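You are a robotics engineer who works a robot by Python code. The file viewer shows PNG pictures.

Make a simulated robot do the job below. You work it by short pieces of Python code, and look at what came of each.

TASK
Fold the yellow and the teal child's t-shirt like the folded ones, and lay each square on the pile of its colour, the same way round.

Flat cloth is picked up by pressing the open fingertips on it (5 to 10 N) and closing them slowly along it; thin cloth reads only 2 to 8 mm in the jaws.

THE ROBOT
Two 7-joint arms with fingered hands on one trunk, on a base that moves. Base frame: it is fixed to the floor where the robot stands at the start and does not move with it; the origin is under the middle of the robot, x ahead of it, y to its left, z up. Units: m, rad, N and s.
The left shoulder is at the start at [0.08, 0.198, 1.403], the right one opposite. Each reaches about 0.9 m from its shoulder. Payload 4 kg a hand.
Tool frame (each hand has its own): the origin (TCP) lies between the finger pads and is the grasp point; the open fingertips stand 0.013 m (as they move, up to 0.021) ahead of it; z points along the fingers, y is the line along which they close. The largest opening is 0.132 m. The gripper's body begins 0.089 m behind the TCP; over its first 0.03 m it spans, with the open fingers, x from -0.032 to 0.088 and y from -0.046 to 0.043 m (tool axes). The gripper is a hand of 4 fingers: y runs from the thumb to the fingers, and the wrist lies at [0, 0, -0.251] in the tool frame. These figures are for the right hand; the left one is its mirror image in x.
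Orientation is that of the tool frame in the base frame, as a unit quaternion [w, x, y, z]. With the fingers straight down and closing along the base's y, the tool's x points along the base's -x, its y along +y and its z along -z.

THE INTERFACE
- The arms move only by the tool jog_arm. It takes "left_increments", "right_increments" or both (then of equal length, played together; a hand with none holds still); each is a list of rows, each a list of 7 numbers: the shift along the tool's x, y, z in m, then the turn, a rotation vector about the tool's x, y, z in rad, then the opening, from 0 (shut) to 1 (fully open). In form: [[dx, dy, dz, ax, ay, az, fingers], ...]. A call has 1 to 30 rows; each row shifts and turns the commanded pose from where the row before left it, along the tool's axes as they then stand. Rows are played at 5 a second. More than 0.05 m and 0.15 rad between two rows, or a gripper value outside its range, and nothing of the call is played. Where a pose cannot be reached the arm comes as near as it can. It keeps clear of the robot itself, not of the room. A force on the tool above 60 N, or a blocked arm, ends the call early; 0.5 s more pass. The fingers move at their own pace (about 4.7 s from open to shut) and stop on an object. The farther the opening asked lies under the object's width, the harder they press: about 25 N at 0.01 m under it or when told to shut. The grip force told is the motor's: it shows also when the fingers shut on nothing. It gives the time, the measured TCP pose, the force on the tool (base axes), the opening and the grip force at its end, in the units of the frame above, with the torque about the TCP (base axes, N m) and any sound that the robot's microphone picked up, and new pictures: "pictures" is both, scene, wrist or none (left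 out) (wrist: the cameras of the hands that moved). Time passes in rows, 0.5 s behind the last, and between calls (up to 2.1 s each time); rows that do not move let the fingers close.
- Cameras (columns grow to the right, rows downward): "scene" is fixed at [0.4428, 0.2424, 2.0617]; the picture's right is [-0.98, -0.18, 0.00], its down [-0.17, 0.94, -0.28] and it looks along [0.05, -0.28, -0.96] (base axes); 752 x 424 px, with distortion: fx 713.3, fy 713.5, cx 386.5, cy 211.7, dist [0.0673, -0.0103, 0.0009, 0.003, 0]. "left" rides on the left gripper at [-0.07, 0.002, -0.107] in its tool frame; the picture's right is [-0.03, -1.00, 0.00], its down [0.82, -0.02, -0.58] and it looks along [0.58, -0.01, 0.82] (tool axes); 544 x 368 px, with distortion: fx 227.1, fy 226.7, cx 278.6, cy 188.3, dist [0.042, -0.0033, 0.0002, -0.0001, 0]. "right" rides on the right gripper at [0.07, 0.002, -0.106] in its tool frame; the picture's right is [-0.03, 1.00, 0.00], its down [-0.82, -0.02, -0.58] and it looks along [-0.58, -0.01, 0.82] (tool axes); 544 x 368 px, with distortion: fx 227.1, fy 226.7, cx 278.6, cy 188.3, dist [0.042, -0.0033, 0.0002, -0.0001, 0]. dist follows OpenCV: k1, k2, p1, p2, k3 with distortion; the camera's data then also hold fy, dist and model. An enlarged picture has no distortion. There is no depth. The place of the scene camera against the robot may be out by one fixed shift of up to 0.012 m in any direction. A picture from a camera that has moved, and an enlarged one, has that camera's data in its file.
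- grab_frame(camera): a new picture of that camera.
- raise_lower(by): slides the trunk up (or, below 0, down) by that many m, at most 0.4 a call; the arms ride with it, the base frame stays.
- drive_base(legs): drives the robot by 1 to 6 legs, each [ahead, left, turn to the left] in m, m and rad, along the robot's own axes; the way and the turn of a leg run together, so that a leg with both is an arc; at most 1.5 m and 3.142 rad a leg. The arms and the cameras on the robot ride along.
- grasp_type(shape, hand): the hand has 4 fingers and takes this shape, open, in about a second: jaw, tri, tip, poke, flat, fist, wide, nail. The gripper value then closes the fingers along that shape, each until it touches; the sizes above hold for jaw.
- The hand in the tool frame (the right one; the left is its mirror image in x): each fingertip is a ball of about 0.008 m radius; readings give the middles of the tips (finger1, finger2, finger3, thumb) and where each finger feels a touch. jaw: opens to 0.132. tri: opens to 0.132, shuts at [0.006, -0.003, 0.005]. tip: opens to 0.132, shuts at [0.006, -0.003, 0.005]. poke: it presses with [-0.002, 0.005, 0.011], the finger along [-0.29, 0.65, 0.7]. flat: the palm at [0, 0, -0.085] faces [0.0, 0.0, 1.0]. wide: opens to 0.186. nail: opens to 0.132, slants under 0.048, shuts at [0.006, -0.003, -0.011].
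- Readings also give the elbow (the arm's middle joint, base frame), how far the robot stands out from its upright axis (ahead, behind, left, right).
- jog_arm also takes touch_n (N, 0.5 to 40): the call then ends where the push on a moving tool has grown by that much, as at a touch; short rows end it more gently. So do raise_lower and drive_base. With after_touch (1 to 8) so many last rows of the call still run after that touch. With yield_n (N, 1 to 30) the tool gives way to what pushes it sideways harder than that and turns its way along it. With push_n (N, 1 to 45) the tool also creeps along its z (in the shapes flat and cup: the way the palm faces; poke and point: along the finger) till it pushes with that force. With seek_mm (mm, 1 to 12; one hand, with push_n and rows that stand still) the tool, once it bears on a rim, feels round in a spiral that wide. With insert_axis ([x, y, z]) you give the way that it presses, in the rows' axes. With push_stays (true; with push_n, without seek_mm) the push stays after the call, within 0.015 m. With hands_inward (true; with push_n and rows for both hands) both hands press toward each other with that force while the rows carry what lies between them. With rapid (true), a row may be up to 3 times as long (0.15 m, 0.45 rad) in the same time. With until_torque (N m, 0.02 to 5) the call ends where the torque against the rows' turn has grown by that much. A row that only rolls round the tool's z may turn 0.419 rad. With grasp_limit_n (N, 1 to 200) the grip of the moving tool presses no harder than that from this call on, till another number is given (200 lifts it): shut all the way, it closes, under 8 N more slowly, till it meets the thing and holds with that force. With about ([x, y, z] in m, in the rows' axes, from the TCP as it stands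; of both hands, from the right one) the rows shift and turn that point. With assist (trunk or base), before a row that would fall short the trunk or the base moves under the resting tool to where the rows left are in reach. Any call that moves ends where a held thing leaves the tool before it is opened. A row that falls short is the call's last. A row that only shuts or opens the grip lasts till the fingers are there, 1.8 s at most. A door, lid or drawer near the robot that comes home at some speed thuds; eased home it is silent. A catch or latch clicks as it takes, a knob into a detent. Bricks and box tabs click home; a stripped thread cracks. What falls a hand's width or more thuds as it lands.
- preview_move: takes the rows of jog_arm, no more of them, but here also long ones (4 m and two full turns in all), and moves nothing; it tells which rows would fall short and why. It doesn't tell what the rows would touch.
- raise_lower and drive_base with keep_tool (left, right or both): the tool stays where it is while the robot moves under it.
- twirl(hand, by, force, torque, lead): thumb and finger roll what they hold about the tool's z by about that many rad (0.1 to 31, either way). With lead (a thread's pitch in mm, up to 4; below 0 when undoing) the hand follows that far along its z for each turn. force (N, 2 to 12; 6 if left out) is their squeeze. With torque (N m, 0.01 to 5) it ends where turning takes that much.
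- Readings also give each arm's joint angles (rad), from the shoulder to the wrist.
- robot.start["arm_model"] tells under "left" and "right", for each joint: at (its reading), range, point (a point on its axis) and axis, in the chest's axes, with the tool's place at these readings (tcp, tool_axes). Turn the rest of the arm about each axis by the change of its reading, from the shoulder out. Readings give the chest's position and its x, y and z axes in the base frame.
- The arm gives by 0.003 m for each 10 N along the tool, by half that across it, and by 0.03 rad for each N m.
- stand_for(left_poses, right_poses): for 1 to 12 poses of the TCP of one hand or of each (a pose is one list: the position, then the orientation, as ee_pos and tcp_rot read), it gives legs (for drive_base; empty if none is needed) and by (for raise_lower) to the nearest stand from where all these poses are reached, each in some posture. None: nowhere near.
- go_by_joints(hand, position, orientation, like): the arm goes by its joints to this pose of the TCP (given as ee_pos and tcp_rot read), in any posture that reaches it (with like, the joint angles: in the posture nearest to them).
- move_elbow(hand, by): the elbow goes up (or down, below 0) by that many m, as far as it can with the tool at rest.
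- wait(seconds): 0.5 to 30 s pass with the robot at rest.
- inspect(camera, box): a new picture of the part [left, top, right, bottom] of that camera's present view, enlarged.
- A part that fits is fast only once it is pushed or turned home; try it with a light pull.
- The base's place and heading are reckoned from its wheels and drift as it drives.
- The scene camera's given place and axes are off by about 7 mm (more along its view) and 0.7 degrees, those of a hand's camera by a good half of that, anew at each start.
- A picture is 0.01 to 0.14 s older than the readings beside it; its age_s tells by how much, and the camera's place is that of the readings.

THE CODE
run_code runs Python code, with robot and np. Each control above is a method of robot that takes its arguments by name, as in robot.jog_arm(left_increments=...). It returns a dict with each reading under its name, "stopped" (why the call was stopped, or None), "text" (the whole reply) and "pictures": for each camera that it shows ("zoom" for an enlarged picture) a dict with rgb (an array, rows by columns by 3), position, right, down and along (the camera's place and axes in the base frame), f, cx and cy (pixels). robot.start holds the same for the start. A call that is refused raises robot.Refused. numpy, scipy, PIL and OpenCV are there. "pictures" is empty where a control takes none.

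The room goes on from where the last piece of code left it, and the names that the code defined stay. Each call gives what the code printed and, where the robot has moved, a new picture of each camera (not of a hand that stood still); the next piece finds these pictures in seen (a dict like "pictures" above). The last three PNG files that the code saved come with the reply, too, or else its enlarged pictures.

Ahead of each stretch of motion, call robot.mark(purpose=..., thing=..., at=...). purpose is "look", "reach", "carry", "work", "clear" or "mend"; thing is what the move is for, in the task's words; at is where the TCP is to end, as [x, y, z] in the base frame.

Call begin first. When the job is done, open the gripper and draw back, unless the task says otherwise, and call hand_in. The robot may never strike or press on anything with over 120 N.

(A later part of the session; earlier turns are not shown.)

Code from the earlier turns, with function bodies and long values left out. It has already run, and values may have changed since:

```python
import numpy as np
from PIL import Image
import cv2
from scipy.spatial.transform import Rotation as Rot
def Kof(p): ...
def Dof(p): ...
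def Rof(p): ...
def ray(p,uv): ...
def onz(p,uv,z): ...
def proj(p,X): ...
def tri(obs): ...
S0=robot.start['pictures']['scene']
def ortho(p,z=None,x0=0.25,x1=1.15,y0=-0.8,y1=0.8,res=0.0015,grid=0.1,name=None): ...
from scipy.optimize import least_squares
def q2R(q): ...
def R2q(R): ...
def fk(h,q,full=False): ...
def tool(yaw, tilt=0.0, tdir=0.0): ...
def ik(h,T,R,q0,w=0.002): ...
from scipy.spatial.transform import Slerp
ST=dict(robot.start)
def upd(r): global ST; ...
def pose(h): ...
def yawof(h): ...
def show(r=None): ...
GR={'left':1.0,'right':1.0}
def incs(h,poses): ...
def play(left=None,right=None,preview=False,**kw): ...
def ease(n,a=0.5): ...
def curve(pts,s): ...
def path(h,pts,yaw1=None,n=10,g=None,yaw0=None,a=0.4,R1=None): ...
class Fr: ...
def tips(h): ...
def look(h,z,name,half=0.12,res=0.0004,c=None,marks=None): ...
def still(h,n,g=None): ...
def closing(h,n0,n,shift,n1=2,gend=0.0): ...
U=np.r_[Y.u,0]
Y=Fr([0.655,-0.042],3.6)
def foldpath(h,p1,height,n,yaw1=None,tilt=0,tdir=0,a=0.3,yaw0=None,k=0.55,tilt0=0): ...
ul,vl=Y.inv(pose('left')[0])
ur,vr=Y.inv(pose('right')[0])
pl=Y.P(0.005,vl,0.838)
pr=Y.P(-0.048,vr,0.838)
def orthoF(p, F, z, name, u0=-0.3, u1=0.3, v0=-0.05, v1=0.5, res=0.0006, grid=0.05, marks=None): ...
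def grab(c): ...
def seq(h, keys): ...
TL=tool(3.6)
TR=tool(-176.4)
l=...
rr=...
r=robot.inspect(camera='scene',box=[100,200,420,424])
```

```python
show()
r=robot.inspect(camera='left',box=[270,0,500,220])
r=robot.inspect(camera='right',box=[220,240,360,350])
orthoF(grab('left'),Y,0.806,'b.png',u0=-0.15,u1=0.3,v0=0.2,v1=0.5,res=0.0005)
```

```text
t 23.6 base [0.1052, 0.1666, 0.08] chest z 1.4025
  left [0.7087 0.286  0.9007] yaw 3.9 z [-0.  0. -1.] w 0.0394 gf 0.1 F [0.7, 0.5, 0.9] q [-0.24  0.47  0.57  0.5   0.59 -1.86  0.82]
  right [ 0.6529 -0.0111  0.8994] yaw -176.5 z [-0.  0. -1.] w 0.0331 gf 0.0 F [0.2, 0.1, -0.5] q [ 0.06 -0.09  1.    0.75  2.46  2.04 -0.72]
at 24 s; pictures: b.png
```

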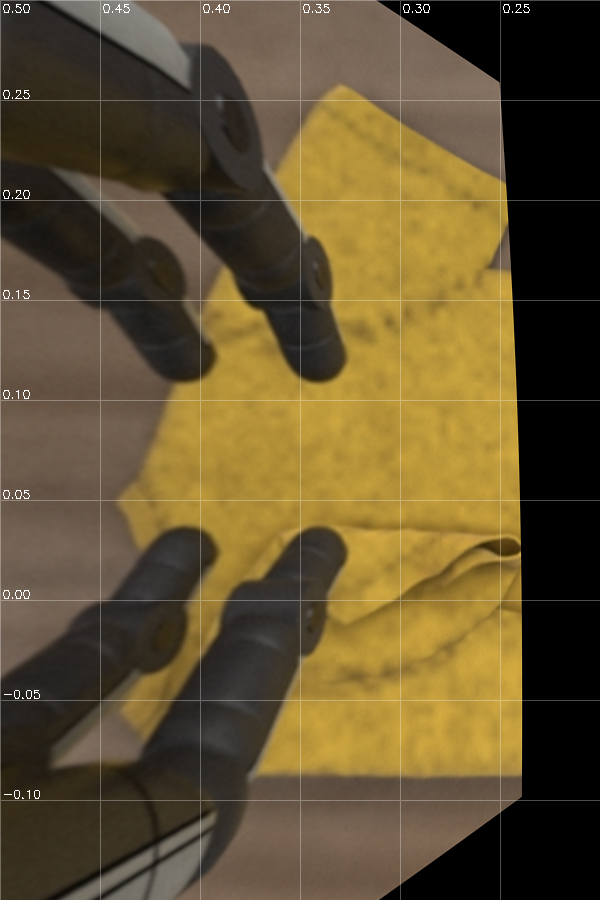

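```python
robot.mark(purpose='reach',thing='yellow t-shirt: far sleeve and far hem corner',at=[0.87,0.30,0.90])
r=upd(robot.drive_base(legs=[[0.165,0.0,0.0]]));show(r)
L4=grab('left');R4=grab('right');S4=grab('scene')
orthoF(L4,Y,0.803,'a.png',u0=0.05,u1=0.35,v0=0.2,v1=0.5,res=0.0005,marks=tips('left'))
orthoF(R4,Y,0.803,'b.png',u0=-0.05,u1=0.3,v0=-0.05,v1=0.3,res=0.0005,marks=tips('right'))
```

```text
t 25.1 base [0.2642, 0.1845, 0.082] chest z 1.4025
  left [0.8747 0.2977 0.8987] yaw 3.8 z [-0.  0. -1.] w 0.0394 gf 0.1 F [0.6, 1.2, 0.6] q [-0.24  0.46  0.58  0.5   0.59 -1.87  0.83]
  right [0.818  0.0002 0.8984] yaw -176.6 z [-0.  0. -1.] w 0.0331 gf 0.0 F [-0.2, -0.5, 0.2] q [ 0.06 -0.1   1.01  0.75  2.46  2.04 -0.73]
at 25 s; pictures: scene, right, left, a.png, b.png
```

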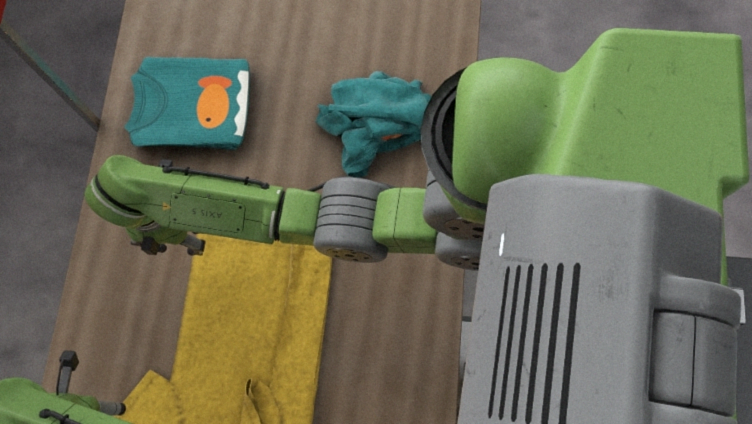

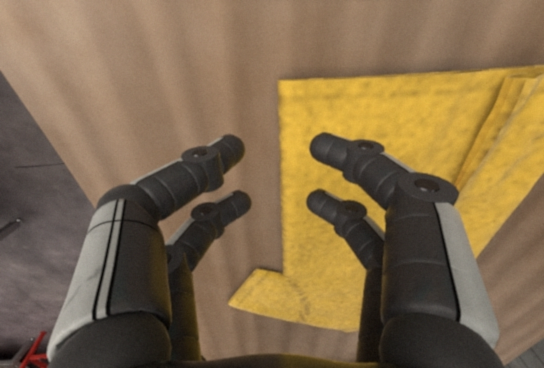

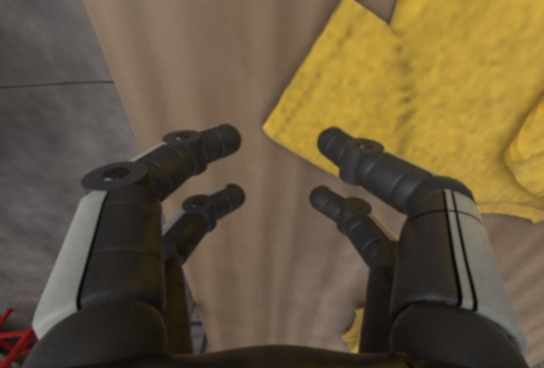

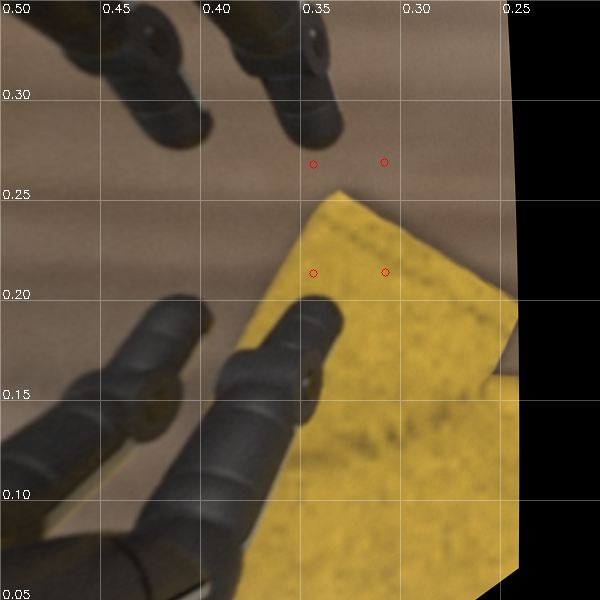

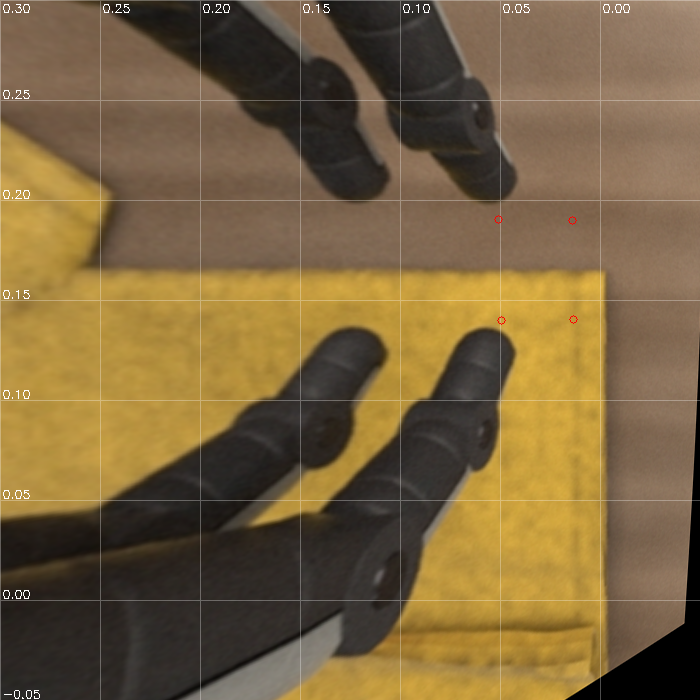

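```python
pl=Y.P(0.213,0.322,0.818);pr=Y.P(0.140,0.029,0.818)
robot.mark(purpose='reach',thing='yellow t-shirt: pinch far sleeve and far hem corner',at=list(map(float,pl)))
l=path('left',[pl+[0.004,0,0.03],pl],yaw1=3.6,n=6,a=0.8);rr=path('right',[pr+[0.004,0,0.03],pr],yaw1=-176.4,n=6,a=0.8)
r=play(l,rr);show(r)
r=play(closing('left',8,9,-U*0.019),closing('right',8,9,-U*0.017),push_n=7);show(r)
print(ST['left_fingertips'],ST['right_fingertips'])
r=robot.inspect(camera='left',box=[180,90,380,250]);r=robot.inspect(camera='right',box=[180,90,380,250])
```

```text
t 26.8 base [0.2642, 0.1845, 0.082] chest z 1.4025
  left [0.8452 0.2921 0.8201] yaw 3.8 z [-0.  0. -1.] w 0.0394 gf 0.1 F [-0.5, 0.7, -0.8] q [-0.26  0.47  0.41  0.48  0.48 -1.62  0.73]
  right [ 0.7909 -0.0048  0.82  ] yaw -176.6 z [-0.  0. -1.] w 0.0331 gf 0.0 F [0.2, -0.7, 0.9] q [ 0.07 -0.1   0.82  0.77  2.58  1.8  -0.61]
   left joints allow a turn about the tool's z of : [3.665, -2.269]
   right joints allow a turn about the tool's z of : [3.665, -2.443]
t 31.0 base [0.2641, 0.1845, 0.082] chest z 1.4026
  left [0.8284 0.2913 0.8122] yaw 3.8 z [ 0. -0. -1.] w 0.0113 gf 25.0 F [2.9, 1.5, 8.4] q [-0.27  0.37  0.47  0.53  0.49 -1.63  0.74]
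  right [ 0.7755 -0.0053  0.8135] yaw -176.6 z [ 0.01  0.   -1.  ] w 0.0101 gf 25.0 F [2.3, -0.4, 7.5] q [ 0.07 -0.16  0.83  0.81  2.59  1.78 -0.61]
   left_mean force : [3.0, 1.19, 7.73]
   right_mean force : [2.11, -0.97, 6.59]
   left joints allow a turn about the tool's z of : [3.665, -2.269]
   right joints allow a turn about the tool's z of : [3.665, -2.443]
[[-0.0189, 0.0085, 0.0019], [0.0178, 0.0084, 0.0025], [0.0178, -0.0083, 0.0021], [-0.0177, -0.0071, 0.003]] [[0.0186, 0.0071, 0.0023], [-0.0181, 0.0061, 0.002], [-0.0187, -0.0087, 0.0031], [0.0185, -0.0089, 0.0025]]
at 31 s; pictures: scene, right, left, 056_zoom.png, 057_zoom.png
```

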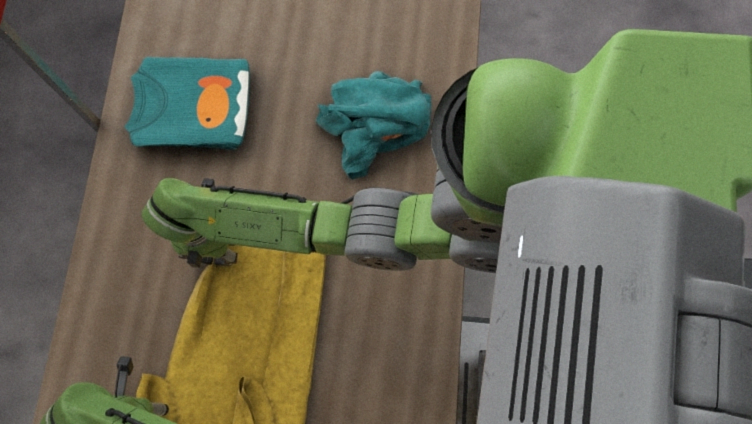

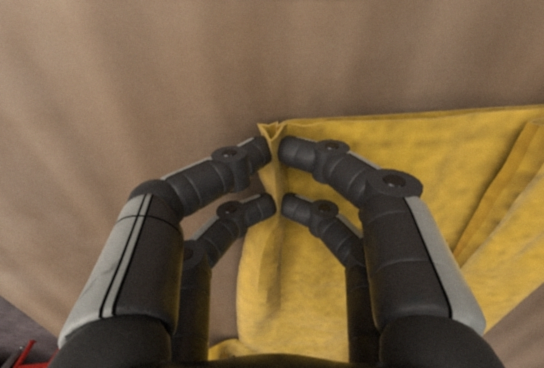

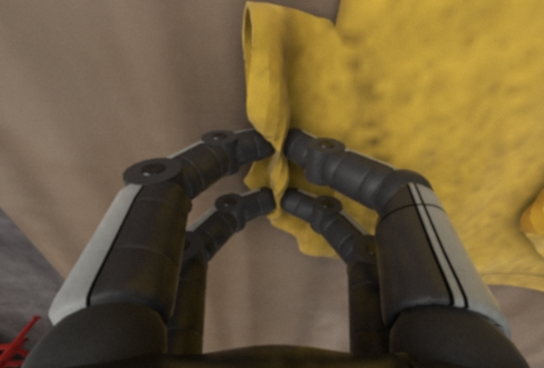

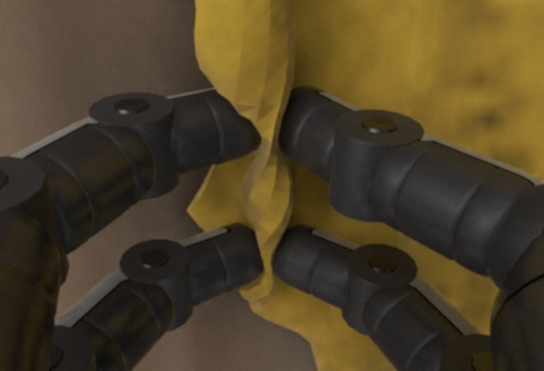

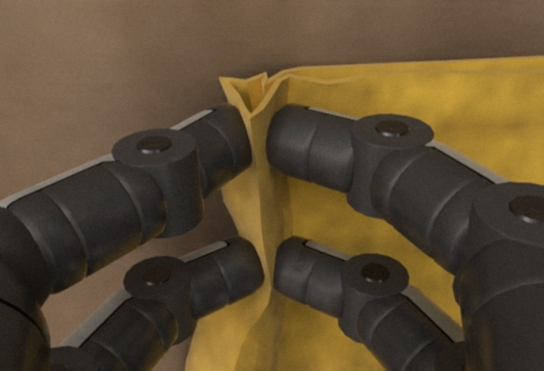

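```python
S5=grab('scene')
def edge_u(p,F,z,v,u0,u1,col='y'):
    us=np.arange(u0,u1,0.0005 if u1>u0 else -0.0005)
    P=np.array([F.P(u,v,z) for u in us]);uv=proj(p,P)
    c=cv2.remap(np.ascontiguousarray(p['rgb']),uv[:,0].astype('f4')[None],uv[:,1].astype('f4')[None],cv2.INTER_LINEAR)[0].astype(float)
    m=((c[:,0]-c[:,2])/(c[:,0]+5)>0.6) if col=='y' else ((c[:,1]-c[:,0])/(c[:,1]+5)>0.2)
    i=np.argmax(m);return round(float(us[i]),4) if m.any() else None
for S in (S4,S5): print([edge_u(S,Y,0.805,v,-0.13,0.0) for v in (0.03,0.1,0.2,0.28)])
print(Y.inv(pose('left')[0]),Y.inv(pose('right')[0]))
orthoF(S5,Y,0.805,'a.png')
```

```text
[-0.0595, -0.0635, -0.0645, -0.065]
[-0.0475, -0.0525, -0.0525, -0.053]
[0.194  0.3218] [0.1226 0.0291]
at 31 s; pictures: a.png
```

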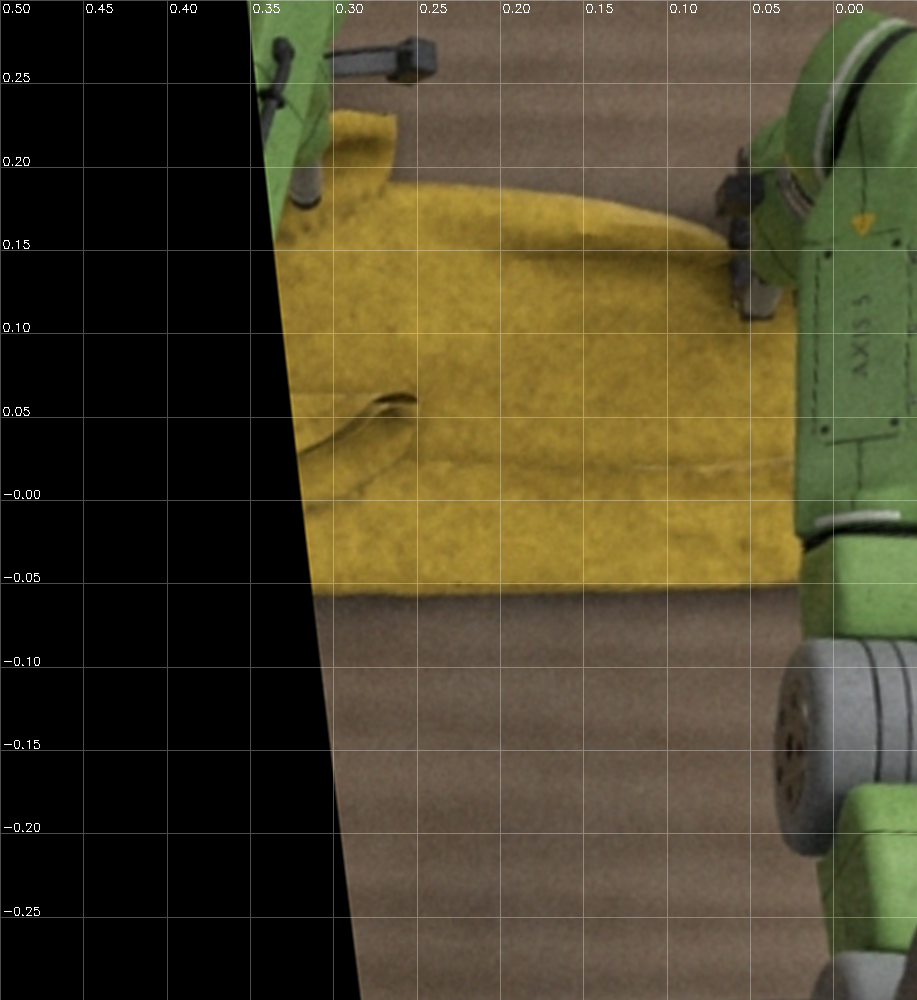

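```python
Y=Fr(Y.o+0.012*Y.u,3.6)
ul,vl=Y.inv(pose('left')[0]);ur,vr=Y.inv(pose('right')[0])
pl=Y.P(0.003,vl,0.838);pr=Y.P(0.064,vr,0.831)
robot.mark(purpose='work',thing='yellow t-shirt: fold the far side in',at=list(map(float,pl)))
l=foldpath('left',pl,0.085,13,yaw0=3.7);rr=foldpath('right',pr,0.028,13,yaw0=-176.5,tilt=20,tdir=3.6)
r=play(l,rr);show(r)
S6=grab('scene')
orthoF(S6,Y,0.805,'a.png')
orthoF(grab('left'),Y,0.806,'b.png',u0=-0.2,u1=0.2,v0=0.2,v1=0.5,res=0.0005)
orthoF(grab('right'),Y,0.806,'c.png',u0=-0.2,u1=0.2,v0=-0.05,v1=0.3,res=0.0005)
print([(edge_u(S6,Y,0.805,v,-0.13,0.0),edge_u(S6,Y,0.805,v,0.2,0.0)) for v in (0.03,0.1,0.15,0.2,0.28)])
```

```text
t 33.9 base [0.2642, 0.1845, 0.082] chest z 1.4025
  left [0.6464 0.2811 0.8339] yaw 3.3 z [-0. -0. -1.] w 0.0109 gf 24.6 F [0.6, 1.1, 0.6] q [-0.4  -0.53  1.02  1.07  0.61 -1.89  0.98]
  right [ 0.7271 -0.0078  0.8283] yaw -176.2 z [ 0.34  0.02 -0.94] w 0.0097 gf 25.0 F [0.3, -0.9, 2.9] q [ 0.1  -0.64  0.87  1.31  2.77  1.41 -0.49]
   left joints allow a turn about the tool's z of : [4.014, -2.094]
   right joints allow a turn about the tool's z of : [3.491, -2.443]
[(-0.0615, 0.027), (-0.064, 0.1065), (-0.0645, 0.106), (-0.065, 0.1055), (-0.0655, 0.102)]
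at 35 s; pictures: scene, right, left, a.png, b.png, c.png
```

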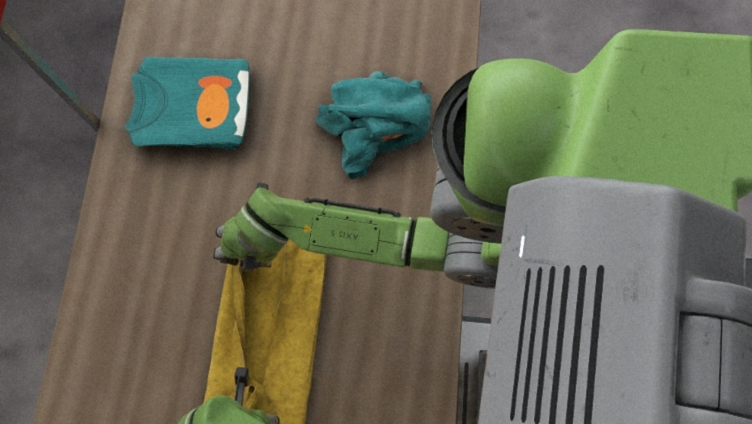

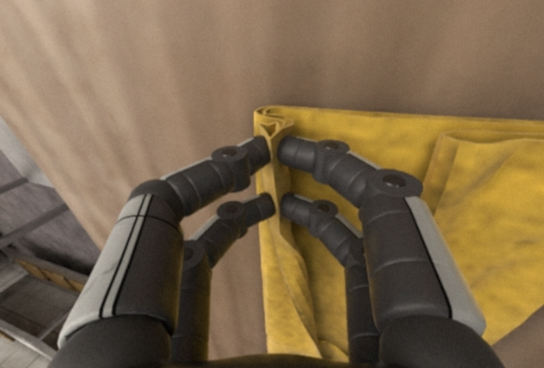

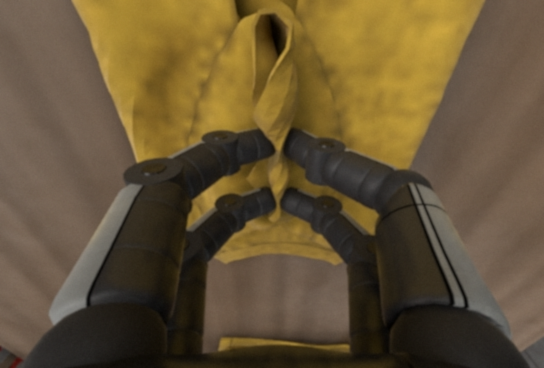

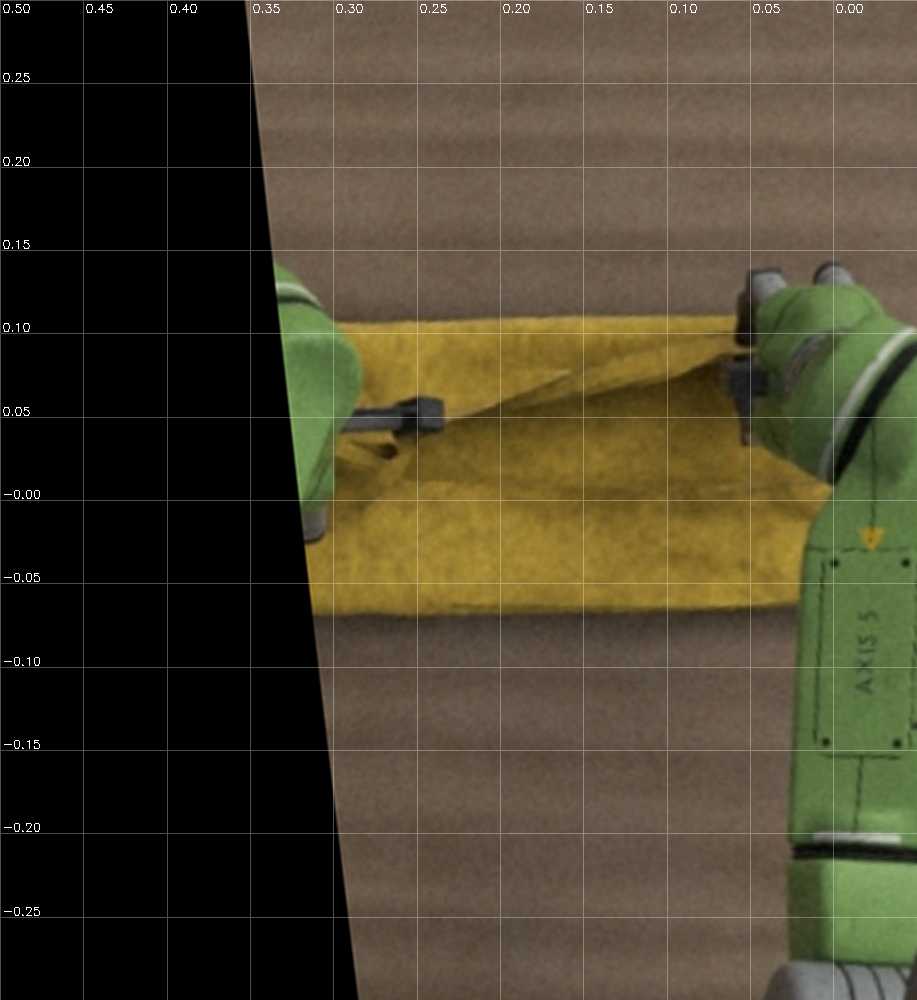

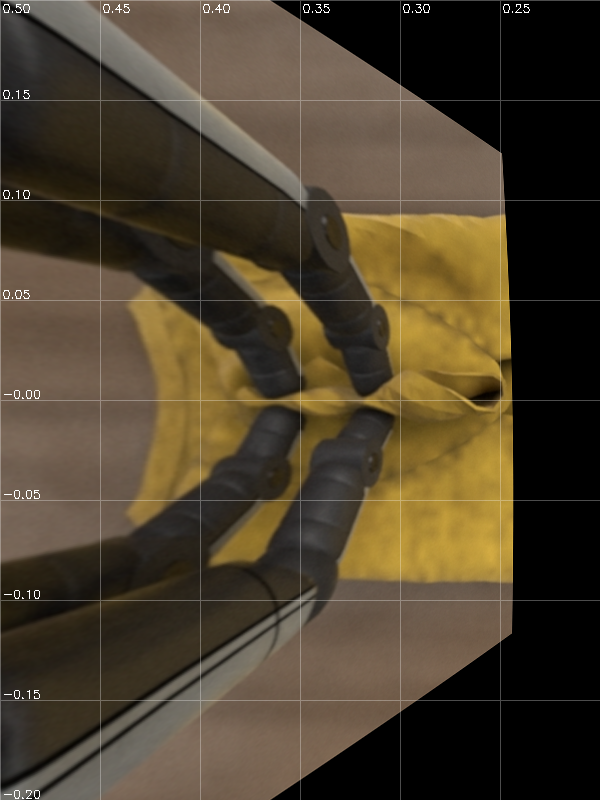

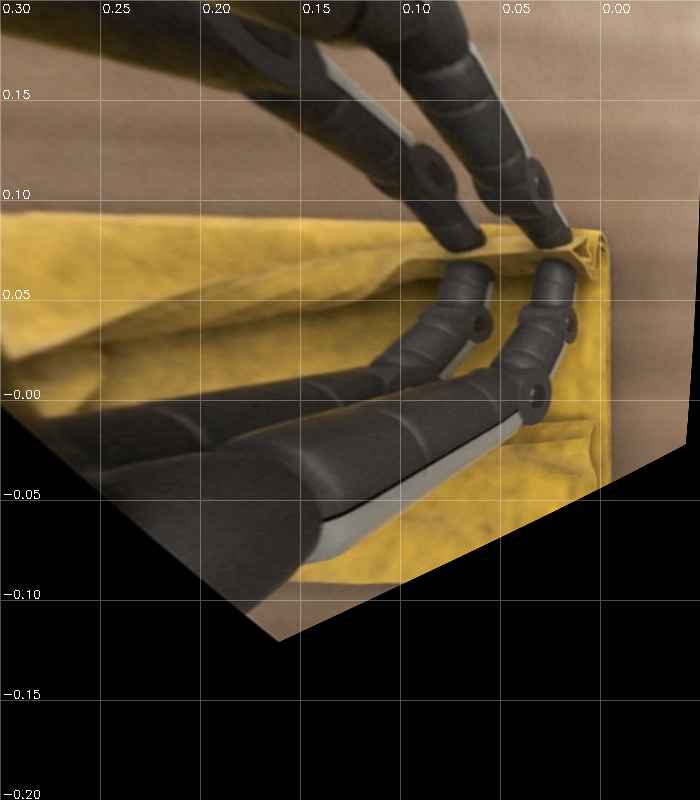

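```python
l=seq('left',[(2,Y.P(-0.005,vl,0.829),TL,0),(4,Y.P(-0.019,vl,0.829),TL,0.29),(4,Y.P(-0.056,vl,0.831),TL,0.29),(3,Y.P(-0.05,vl,0.875),TL,0.29),(4,Y.P(0,0.345,0.92),TL,0.9)])
rr=seq('right',[(2,Y.P(0.060,vr,0.826),tool(-176.4,14,3.6),0),(4,Y.P(0.048,vr,0.825),tool(-176.4,6,3.6),0.25),(4,Y.P(0.003,vr,0.825),TR,0.25),(3,Y.P(-0.005,vr,0.87),TR,0.25),(4,Y.P(0.0,0.04,0.92),TR,0.9)])
robot.mark(purpose='clear',thing='yellow t-shirt: let go of the far flap',at=list(map(float,l[-1][0])))
r=play(l,rr);show(r)
S7=grab('scene')
r=robot.inspect(camera='scene',box=[100,200,420,424])
orthoF(grab('left'),Y,0.806,'b.png',u0=-0.2,u1=0.2,v0=0.2,v1=0.5,res=0.0005)
orthoF(grab('right'),Y,0.806,'c.png',u0=-0.2,u1=0.2,v0=-0.05,v1=0.5,res=0.0005)
```

```text
t 38.6 base [0.2642, 0.1845, 0.082] chest z 1.4051
  left [0.6466 0.3033 0.9196] yaw 3.8 z [-0. -0. -1.] w 0.1174 gf 0.0 F [-0.4, 0.0, 0.6] q [-0.34 -0.65  1.2   1.22  0.78 -2.21  1.1 ]
  right [ 0.6648 -0.0016  0.92  ] yaw -176.5 z [-0. -0. -1.] w 0.1154 gf 0.2 F [0.0, -0.9, 0.2] q [ 0.06 -0.78  1.26  1.26  2.38  2.18 -0.8 ]
   left joints allow a turn about the tool's z of : [4.363, -1.92]
   right joints allow a turn about the tool's z of : [4.189, -2.269]
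at 39 s; pictures: scene, right, left, b.png, c.png
```

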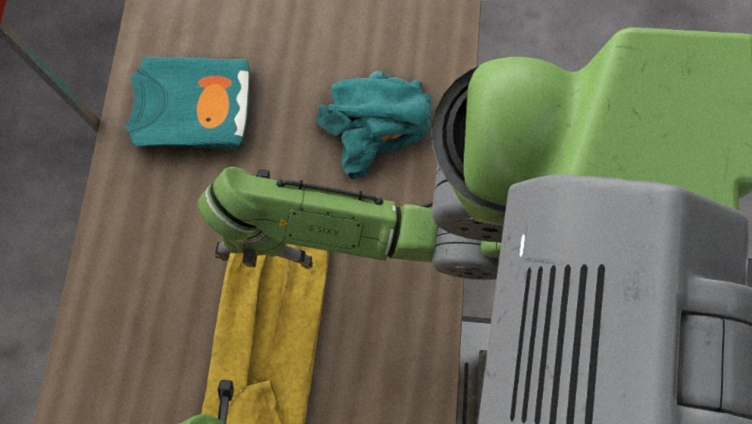

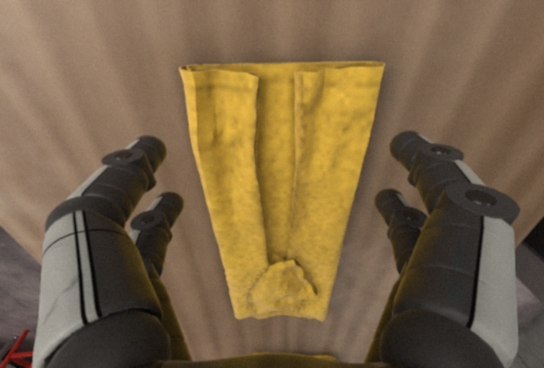

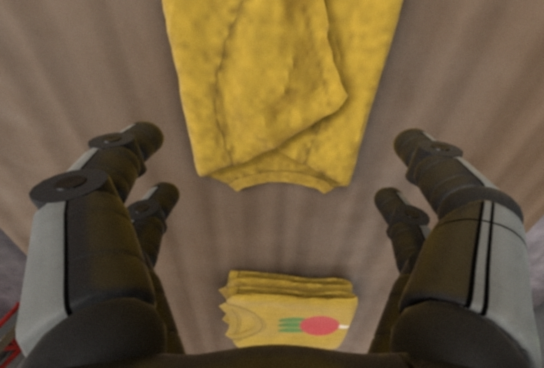

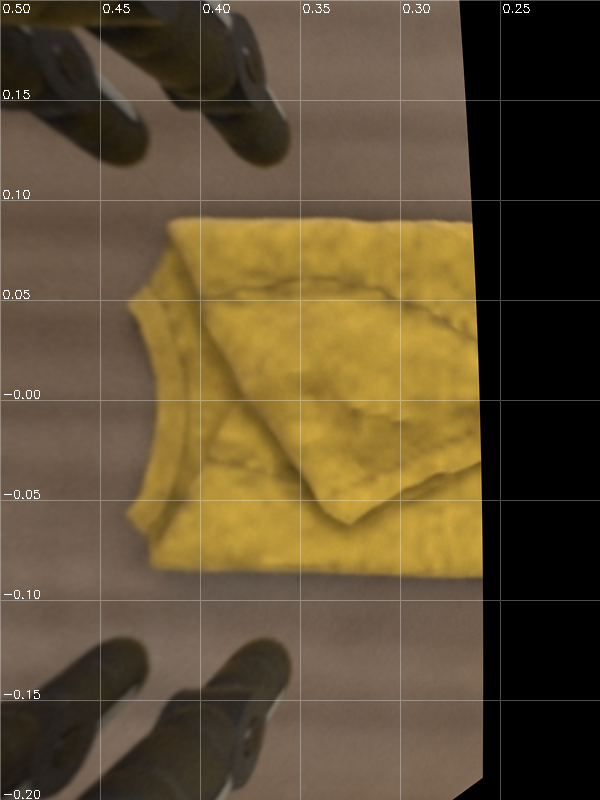

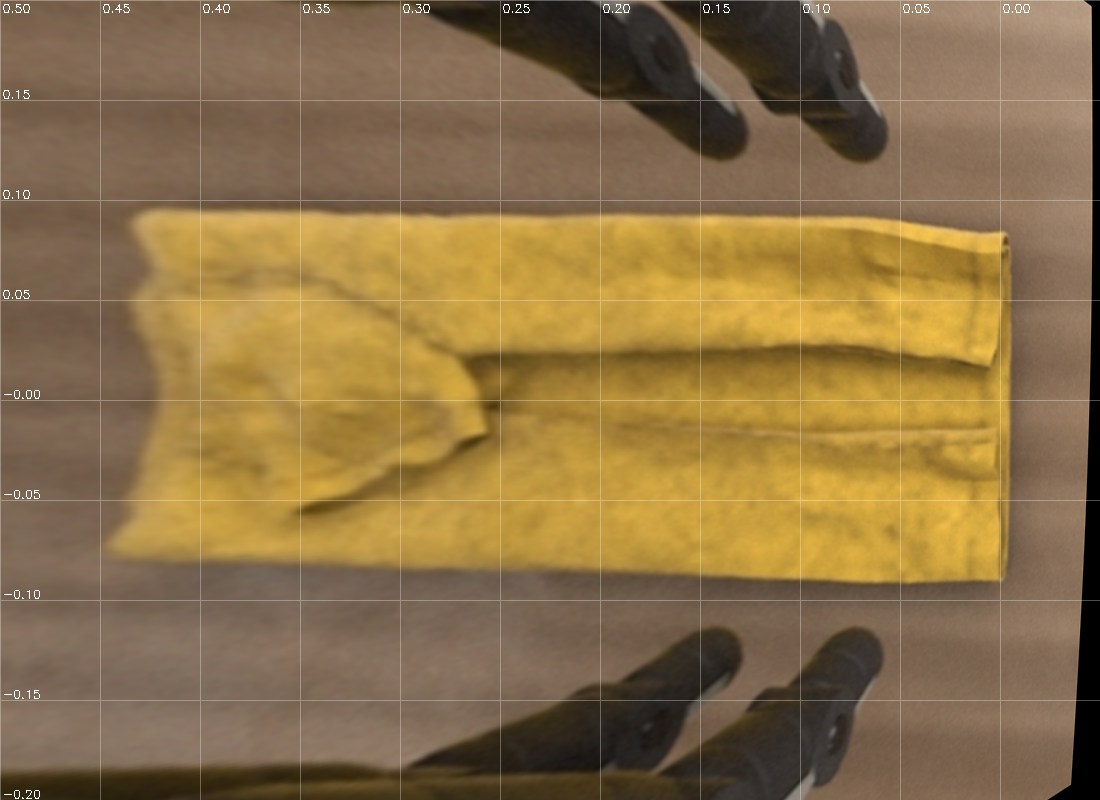

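```python
def pv(keysL,keysR,label=''):
    # keys: list of (pos, yaw(unwrapped) or R)
    def mk(h,keys):
        out=[]
        for p,y in keys: out.append((np.array(p,float),tool(y) if np.isscalar(y) else y,GR[h]))
        return out
    try:
        a={}
        if keysL: a['left_increments']=incs('left',mk('left',keysL))
        if keysR: a['right_increments']=incs('right',mk('right',keysR))
        t=robot.preview_move(**a)['text']
        print(label,'|',' / '.join(x for x in t.split('\n') if 'fingertips' not in x))
    except robot.Refused as e: print(label,'refused',e)
B=Fr([0.2642,0.1845],4.7)
pl0=pose('left')[0];pr0=pose('right')[0]
for sep in (0.18,0.16,0.14,0.12,0.11):
    pv([(pl0,-86),(B.P(0.35,sep/2,0.85),-175.3)],[(pr0,-176),(B.P(0.35,-sep/2,0.85),-175.3)],'outward cams sep %.2f'%sep)
    pv([(pl0,4),(B.P(0.35,sep/2,0.85),4.7)],[(pr0,-176),(B.P(0.35,-sep/2,0.85),-175.3)],'left cam inward sep %.2f'%sep)
```

```text
outward cams sep 0.18 | every row is in reach
left cam inward sep 0.18 | every row is in reach
outward cams sep 0.16 | every row is in reach
left cam inward sep 0.16 | every row is in reach
outward cams sep 0.14 | every row is in reach
left cam inward sep 0.14 | every row is in reach
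outward cams sep 0.12 | every row is in reach
left cam inward sep 0.12 | every row is in reach
outward cams sep 0.11 | every row is in reach
left cam inward sep 0.11 | every row is in reach
at 39 s; pictures: scene
```

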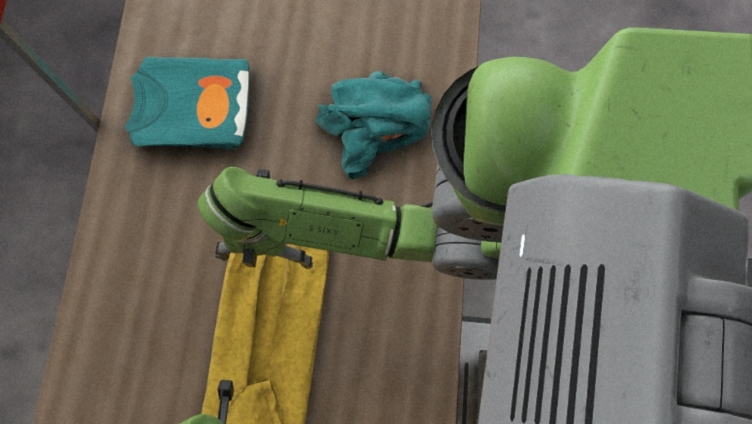

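```python
for sep in (0.10,0.08,0.05,0.0):
    pv([(pl0,-86),(B.P(0.35,sep/2,0.85),-175.3)],[(pr0,-176),(B.P(0.35,-sep/2,0.85),-175.3)],'outward cams sep %.2f'%sep)
    pv([(pl0,4),(B.P(0.35,sep/2,0.85),4.7)],[(pr0,-176),(B.P(0.35,-sep/2,0.85),-175.3)],'left cam inward sep %.2f'%sep)
pv([(pr0+[0,0.1,0],4)],None,'left to 0.1 from the right')
pv([(pr0+[0,0.03,0],4)],None,'left to 0.03 from the right')
Z=robot.inspect(camera='scene',box=[180,150,360,290])['pictures']['zoom']
p,R=pose('right')
im=Z['rgb'].copy()
off=np.array([0.018,0.006,0])
for t in [(0,0,0),(0,0,-0.089),(0,0,-0.15),(0,0,-0.251),(0.07,0,-0.106),(-0.06,0,-0.15),(-0.06,0,-0.106)]:
    uv=proj(Z,p+R@np.array(t)+off)[0];cv2.circle(im,(int(uv[0]),int(uv[1])),4,(255,0,0),1);cv2.putText(im,str(t),(int(uv[0])+5,int(uv[1])),0,0.35,(255,255,255),1)
Image.fromarray(im).save('a.png')
```

```text
outward cams sep 0.10 | every row is in reach
left cam inward sep 0.10 | every row is in reach
outward cams sep 0.08 | right hand would fall short: row 2 (row 2: the arm would meet the other arm; short by 0.015 m and 0.0 rad; another posture of the arm reaches the last pose; with assist the robot looks for a place from which the rows are in reach)
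left cam inward sep 0.08 | right hand would fall short: row 2 (row 2: the arm would meet the other arm; short by 0.018 m and 0.0 rad; another posture of the arm reaches the last pose; with assist the robot looks for a place from which the rows are in reach)
outward cams sep 0.05 | left hand would fall short: row 2 (row 2: the arm would meet the other arm; short by 0.016 m and 0.244 rad; another posture of the arm reaches the last pose; with assist the robot looks for a place from which the rows are in reach) / right hand would fall short: row 2 (row 2: the arm would meet the other arm; short by 0.03 m and 0.0 rad; another posture of the arm reaches the last pose; with assist the robot looks for a place from which the rows are in reach)
left cam inward sep 0.05 | left hand would fall short: row 2 (row 2: the arm would meet the other arm; short by 0.02 m and 0.0 rad; another posture of the arm reaches the last pose; with assist the robot looks for a place from which the rows are in reach) / right hand would fall short: row 2 (row 2: the arm would meet the other arm; short by 0.039 m and 0.0 rad; another posture of the arm reaches the last pose; with assist the robot looks for a place from which the rows are in reach)
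outward cams sep 0.00 | left hand would fall short: row 2 (row 2: the arm would meet the other arm; short by 0.029 m and 0.384 rad; another posture of the arm reaches the last pose; with assist the robot looks for a place from which the rows are in reach) / right hand would fall short: row 2 (row 2: the arm would meet the other arm; short by 0.074 m and 0.0 rad; the last pose is in reach with the trunk moved by -0.05 m; with assist the robot looks for a place from which the rows are in reach)
left cam inward sep 0.00 | left hand would fall short: row 2 (row 2: the arm would meet the other arm; short by 0.046 m and 0.0 rad; another posture of the arm reaches the last pose; with assist the robot looks for a place from which the rows are in reach) / right hand would fall short: row 2 (row 2: the arm would meet the other arm; short by 0.069 m and 0.0 rad; the last pose is in reach with the trunk moved by -0.05 m; with assist the robot looks for a place from which the rows are in reach)
left to 0.1 from the right | every row is in reach
left to 0.03 from the right | left hand would fall short: row 1 (row 1: the arm would meet the other arm; short by 0.066 m and 0.0 rad; no clear posture reaches the last pose from here; it does with the base -0.1 m ahead and 0.0 to the left; it does with the tool turned by [-0.262, -0.017, 0.0] rad about the base axes; with assist the robot looks for a place from which the rows are in reach)
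at 39 s; pictures: scene, a.png
```

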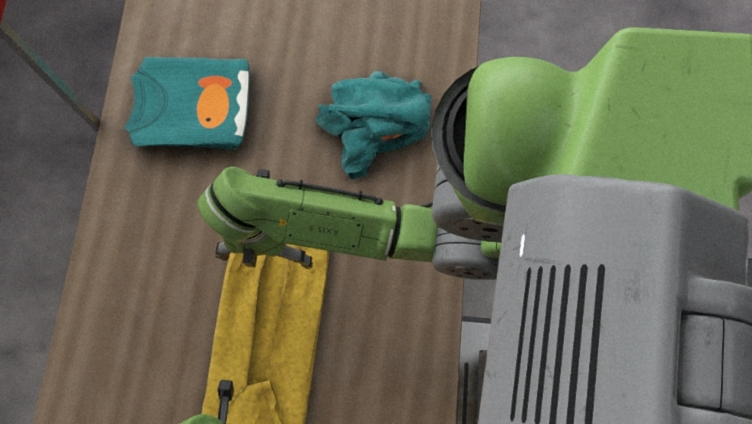

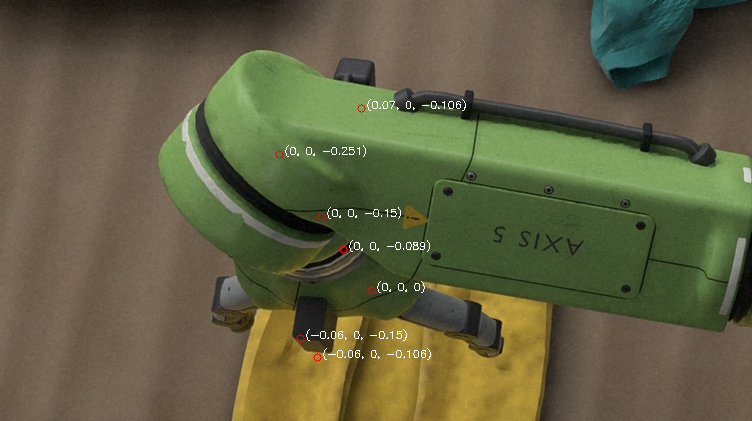

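```python
obs=[(S0,(496,173),np.array([0.3059,-0.0859,1.0581]),tool(90),np.array([0.008,0,0])),
     (Z,(316,322),*pose('right'),off),
     (S0,(367,249),np.array([0.4991,-0.0219,1.0001]),tool(-176.1),off),
     (S0,(262,257),np.array([0.6073,-0.0151,0.8357]),tool(-176.5,20,183.6),off)]
def f(t): return np.concatenate([(proj(c,p+R@t+o)[0]-np.array(uv))/c['f']*1000 for c,uv,p,R,o in obs[:3]])
s=least_squares(f,[-0.06,0,-0.15]);print(s.x,s.fun)
```

```text
[-0.0489  0.006  -0.1501] [-1.9974  0.3989  0.2626 -2.2959 -0.6728  0.0189]
at 39 s; pictures: none, as the robot has not moved
```

```python
pl=Y.P(0.002,0.367,0.826);pr=Y.P(0.0,0.037,0.824)
robot.mark(purpose='reach',thing='yellow t-shirt: both ends of the strip',at=list(map(float,pl)))
n=12
sl=ease(n,0.5)
p0=pose('left')[0];l=[(p0+(pl+[0,0,0.02]-p0)*s,tool(3.8-180.2*s),0.88) for s in sl]+[(pl+[0,0,0.008],tool(-176.4),0.88),(pl,tool(-176.4),0.88)]
rr=path('right',[pr],yaw1=-176.4,n=n+2,g=0.88)
r=play(l,rr,rapid=True);show(r)
C0=Y.P(0.001,0.202,0)[:2];C1=np.array([0.662,0.24])
def slide(h,C0,C1,dyaw,n,a=0.5):
    p,R=pose(h);out=[]
    for s in ease(n,a):
        Rz=Rot.from_euler('z',dyaw*s,degrees=True).as_matrix()
        q=np.r_[C0+(C1-C0)*s,0]+Rz@(p-np.r_[C0,0])
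        out.append((q,Rz@R,GR[h]))
    return out
play(slide('left',C0,C1,90,16),slide('right',C0,C1,90,16),preview=True)
```

```text
t 41.8 base [0.2642, 0.1845, 0.082] chest z 1.3998
  left [0.6459 0.3252 0.8263] yaw -176.6 z [ 0.01  0.   -1.  ] w 0.1178 gf 0.1 F [0.0, -0.2, 1.1] q [-0.27 -0.39  0.62  1.43  0.67 -2.02 -2.22]
  right [ 0.6652 -0.004   0.8235] yaw -176.5 z [-0. -0. -1.] w 0.1174 gf 0.0 F [0.1, -1.2, 1.5] q [ 0.06 -0.63  0.99  1.18  2.54  1.87 -0.64]
   left joints allow a turn about the tool's z of : [0.698, -5.236]
   right joints allow a turn about the tool's z of : [3.665, -2.443]
every row is in reach
left fingertips at the last pose, as now bent (base frame): [[0.483, 0.163, 0.82], [0.519, 0.165, 0.82], [0.511, 0.297, 0.822], [0.475, 0.295, 0.822]]
right fingertips at the last pose, as now bent (base frame): [[0.848, 0.185, 0.819], [0.812, 0.183, 0.819], [0.803, 0.315, 0.819], [0.839, 0.318, 0.819]]
at 42 s; pictures: scene, right, left
```

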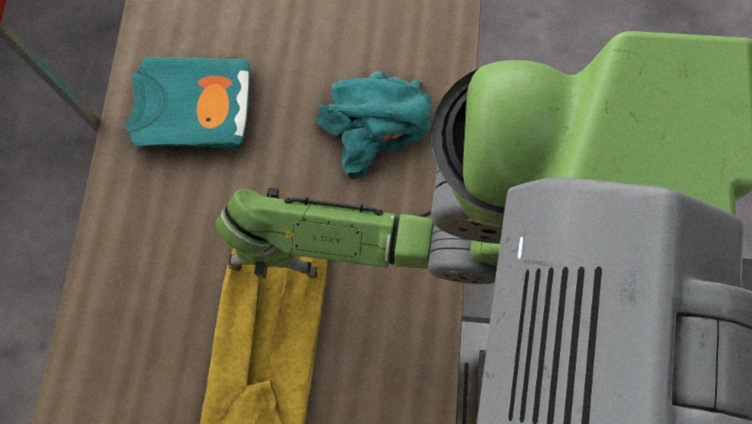

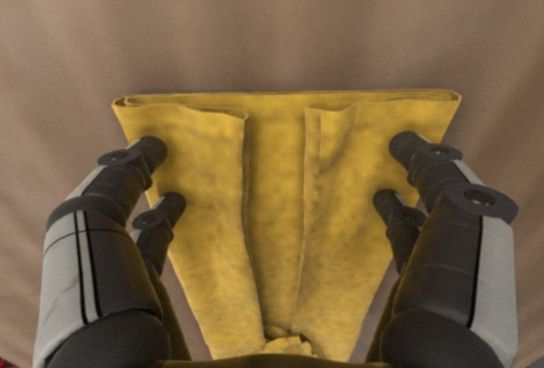

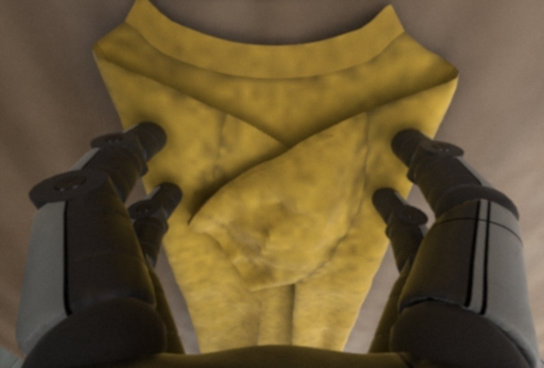

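```python
robot.mark(purpose='work',thing='yellow t-shirt: turn the strip on the table',at=[0.497,0.23,0.818])
r=play(still('left',6),still('right',6),push_n=5);show(r)
Cm=C0+(C1-C0)*0.3
r=play(slide('left',C0,Cm,27,6,a=0.2),slide('right',C0,Cm,27,6,a=0.2),push_n=5);show(r)
```

```text
t 43.3 base [0.2642, 0.1845, 0.082] chest z 1.3998
  left [0.6458 0.3246 0.8216] yaw -176.5 z [ 0.01  0.   -1.  ] w 0.1178 gf 0.1 F [0.0, -0.4, 0.8] q [-0.27 -0.39  0.61  1.42  0.66 -2.   -2.23]
  right [ 0.6651 -0.0045  0.8203] yaw -176.5 z [ 0. -0. -1.] w 0.1166 gf 0.1 F [-0.1, -1.4, 1.6] q [ 0.06 -0.62  0.98  1.17  2.55  1.86 -0.64]
   left_mean force : [0.33, -0.25, 1.01]
   right_mean force : [0.25, -1.14, 2.11]
   left joints allow a turn about the tool's z of : [0.698, -5.411]
   right joints allow a turn about the tool's z of : [3.665, -2.443]
t 45.1 base [0.2642, 0.1845, 0.082] chest z 1.3999
  left [0.575  0.3262 0.817 ] yaw -149.6 z [ 0.01  0.   -1.  ] w 0.1154 gf 0.0 F [1.3, 1.2, 2.1] q [-0.32 -0.63  0.66  1.57  0.62 -1.94 -1.74]
  right [0.7398 0.0422 0.8174] yaw -149.3 z [ 0. -0. -1.] w 0.115 gf 0.1 F [-1.7, -1.7, 3.0] q [-0.06 -0.31  0.91  0.92  2.57  1.83 -0.97]
   left joints allow a turn about the tool's z of : [1.222, -4.887]
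   right joints allow a turn about the tool's z of : [4.014, -2.094]
at 45 s; pictures: scene, right, left
```

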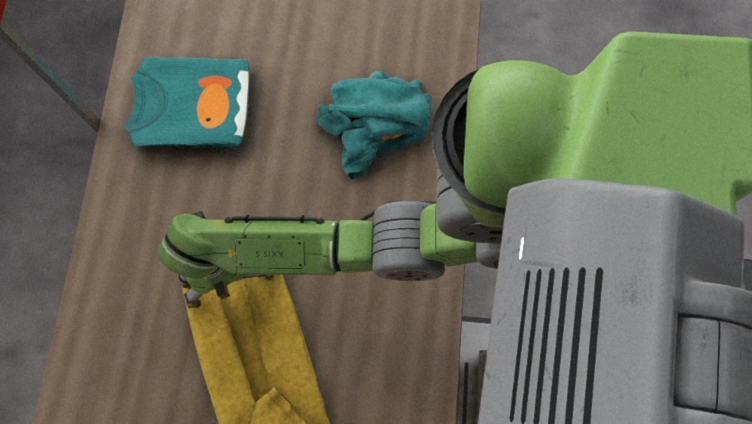

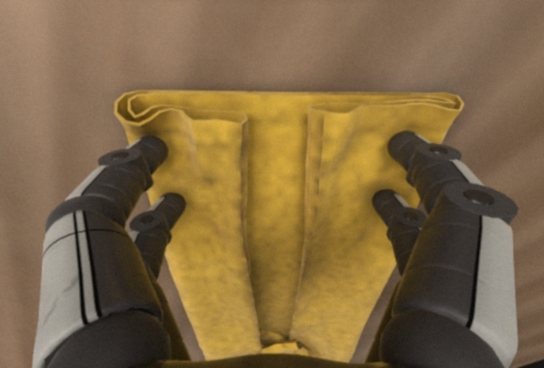

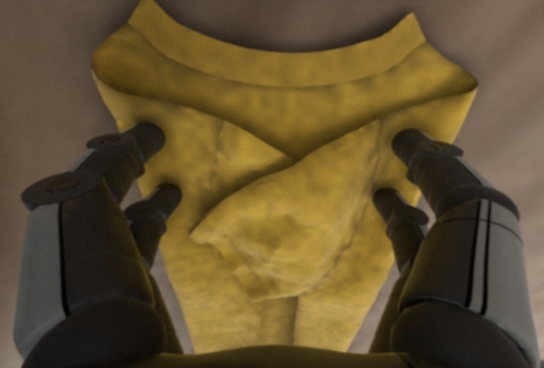

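```python
show()
r=play(slide('left',Cm,C1,63,12,a=0.3),slide('right',Cm,C1,63,12,a=0.3),push_n=5);show(r)
```

```text
t 45.1 base [0.2642, 0.1845, 0.082] chest z 1.3999
  left [0.575  0.3262 0.817 ] yaw -149.6 z [ 0.01  0.   -1.  ] w 0.1154 gf 0.0 F [1.3, 1.2, 2.1] q [-0.32 -0.63  0.66  1.57  0.62 -1.94 -1.74]
  right [0.7398 0.0422 0.8174] yaw -149.3 z [ 0. -0. -1.] w 0.115 gf 0.1 F [-1.7, -1.7, 3.0] q [-0.06 -0.31  0.91  0.92  2.57  1.83 -0.97]
t 48.4 base [0.2642, 0.1845, 0.082] chest z 1.3999
  left [0.4977 0.2317 0.8168] yaw -86.6 z [-0.    0.01 -1.  ] w 0.1166 gf 0.2 F [-1.4, 1.0, 5.3] q [-0.84 -0.78  0.81  1.51  0.59 -1.87 -0.15]
  right [0.8263 0.2504 0.8171] yaw -86.0 z [-0.01 -0.   -1.  ] w 0.1166 gf 0.1 F [0.1, -0.6, 5.6] q [-0.43  0.55  0.39  0.35  2.69  1.54 -1.58]
   left joints allow a turn about the tool's z of : [2.793, -3.142]
   right joints allow a turn about the tool's z of : [4.538, -1.396]
at 48 s; pictures: scene, right, left
```

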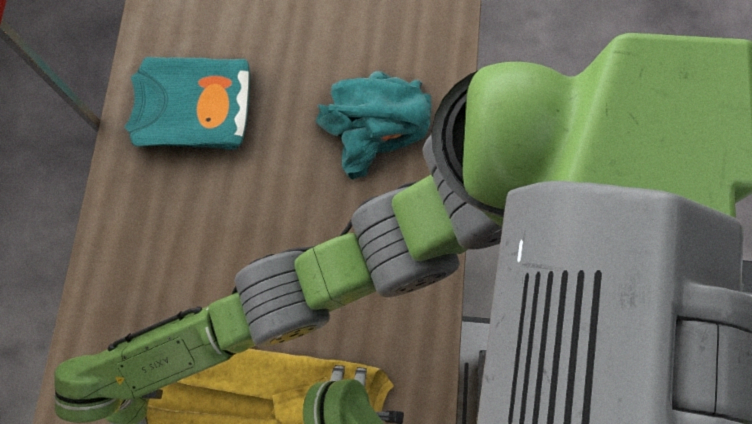

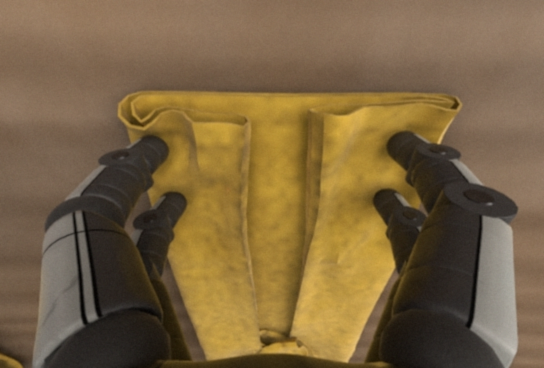

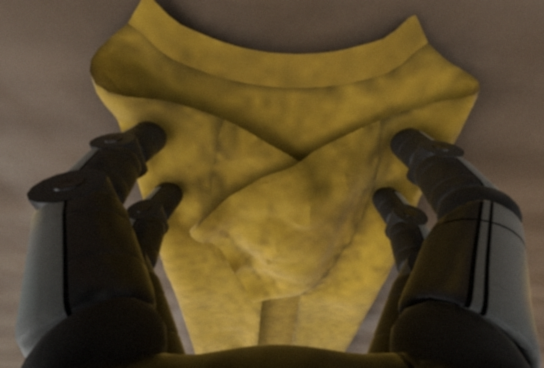

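```python
Y2=Fr([0.8637,0.2517],93.6)
robot.mark(purpose='reach',thing='yellow t-shirt: shoulder corners',at=list(map(float,Y2.P(0.068,0.39,0.87))))
pl=pose('left')[0];pr=pose('right')[0]
l=seq('left',[(2,pl+[0,0,0.035],None,None),(3,Y2.P(0.02,0.37,0.91),tool(-100),None)])
rr=seq('right',[(2,pr+[0,0,0.035],None,None),(3,Y2.P(-0.02,0.09,0.92),tool(-100),None)])
r=play(l,rr);show(r)
L5=grab('left');R5=grab('right')
orthoF(L5,Y2,0.806,'a.png',u0=-0.2,u1=0.2,v0=-0.05,v1=0.5,res=0.0005)
orthoF(R5,Y2,0.806,'b.png',u0=-0.2,u1=0.2,v0=-0.05,v1=0.5,res=0.0005)
```

```text
t 50.7 base [0.2642, 0.1845, 0.082] chest z 1.3998
  left [0.4929 0.2474 0.9076] yaw -100.0 z [-0.    0.01 -1.  ] w 0.1166 gf 0.0 F [-0.6, -0.7, 0.4] q [-0.8  -0.97  1.02  1.71  0.77 -2.19 -0.26]
  right [0.773  0.2243 0.918 ] yaw -100.1 z [ 0.    0.01 -1.  ] w 0.1158 gf 0.2 F [-0.1, -0.4, 1.0] q [-0.44 -0.01  1.03  0.65  2.46  2.05 -1.57]
   left joints allow a turn about the tool's z of : [2.967, -3.316]
   right joints allow a turn about the tool's z of : [4.712, -1.571]
at 51 s; pictures: scene, right, left, a.png, b.png
```

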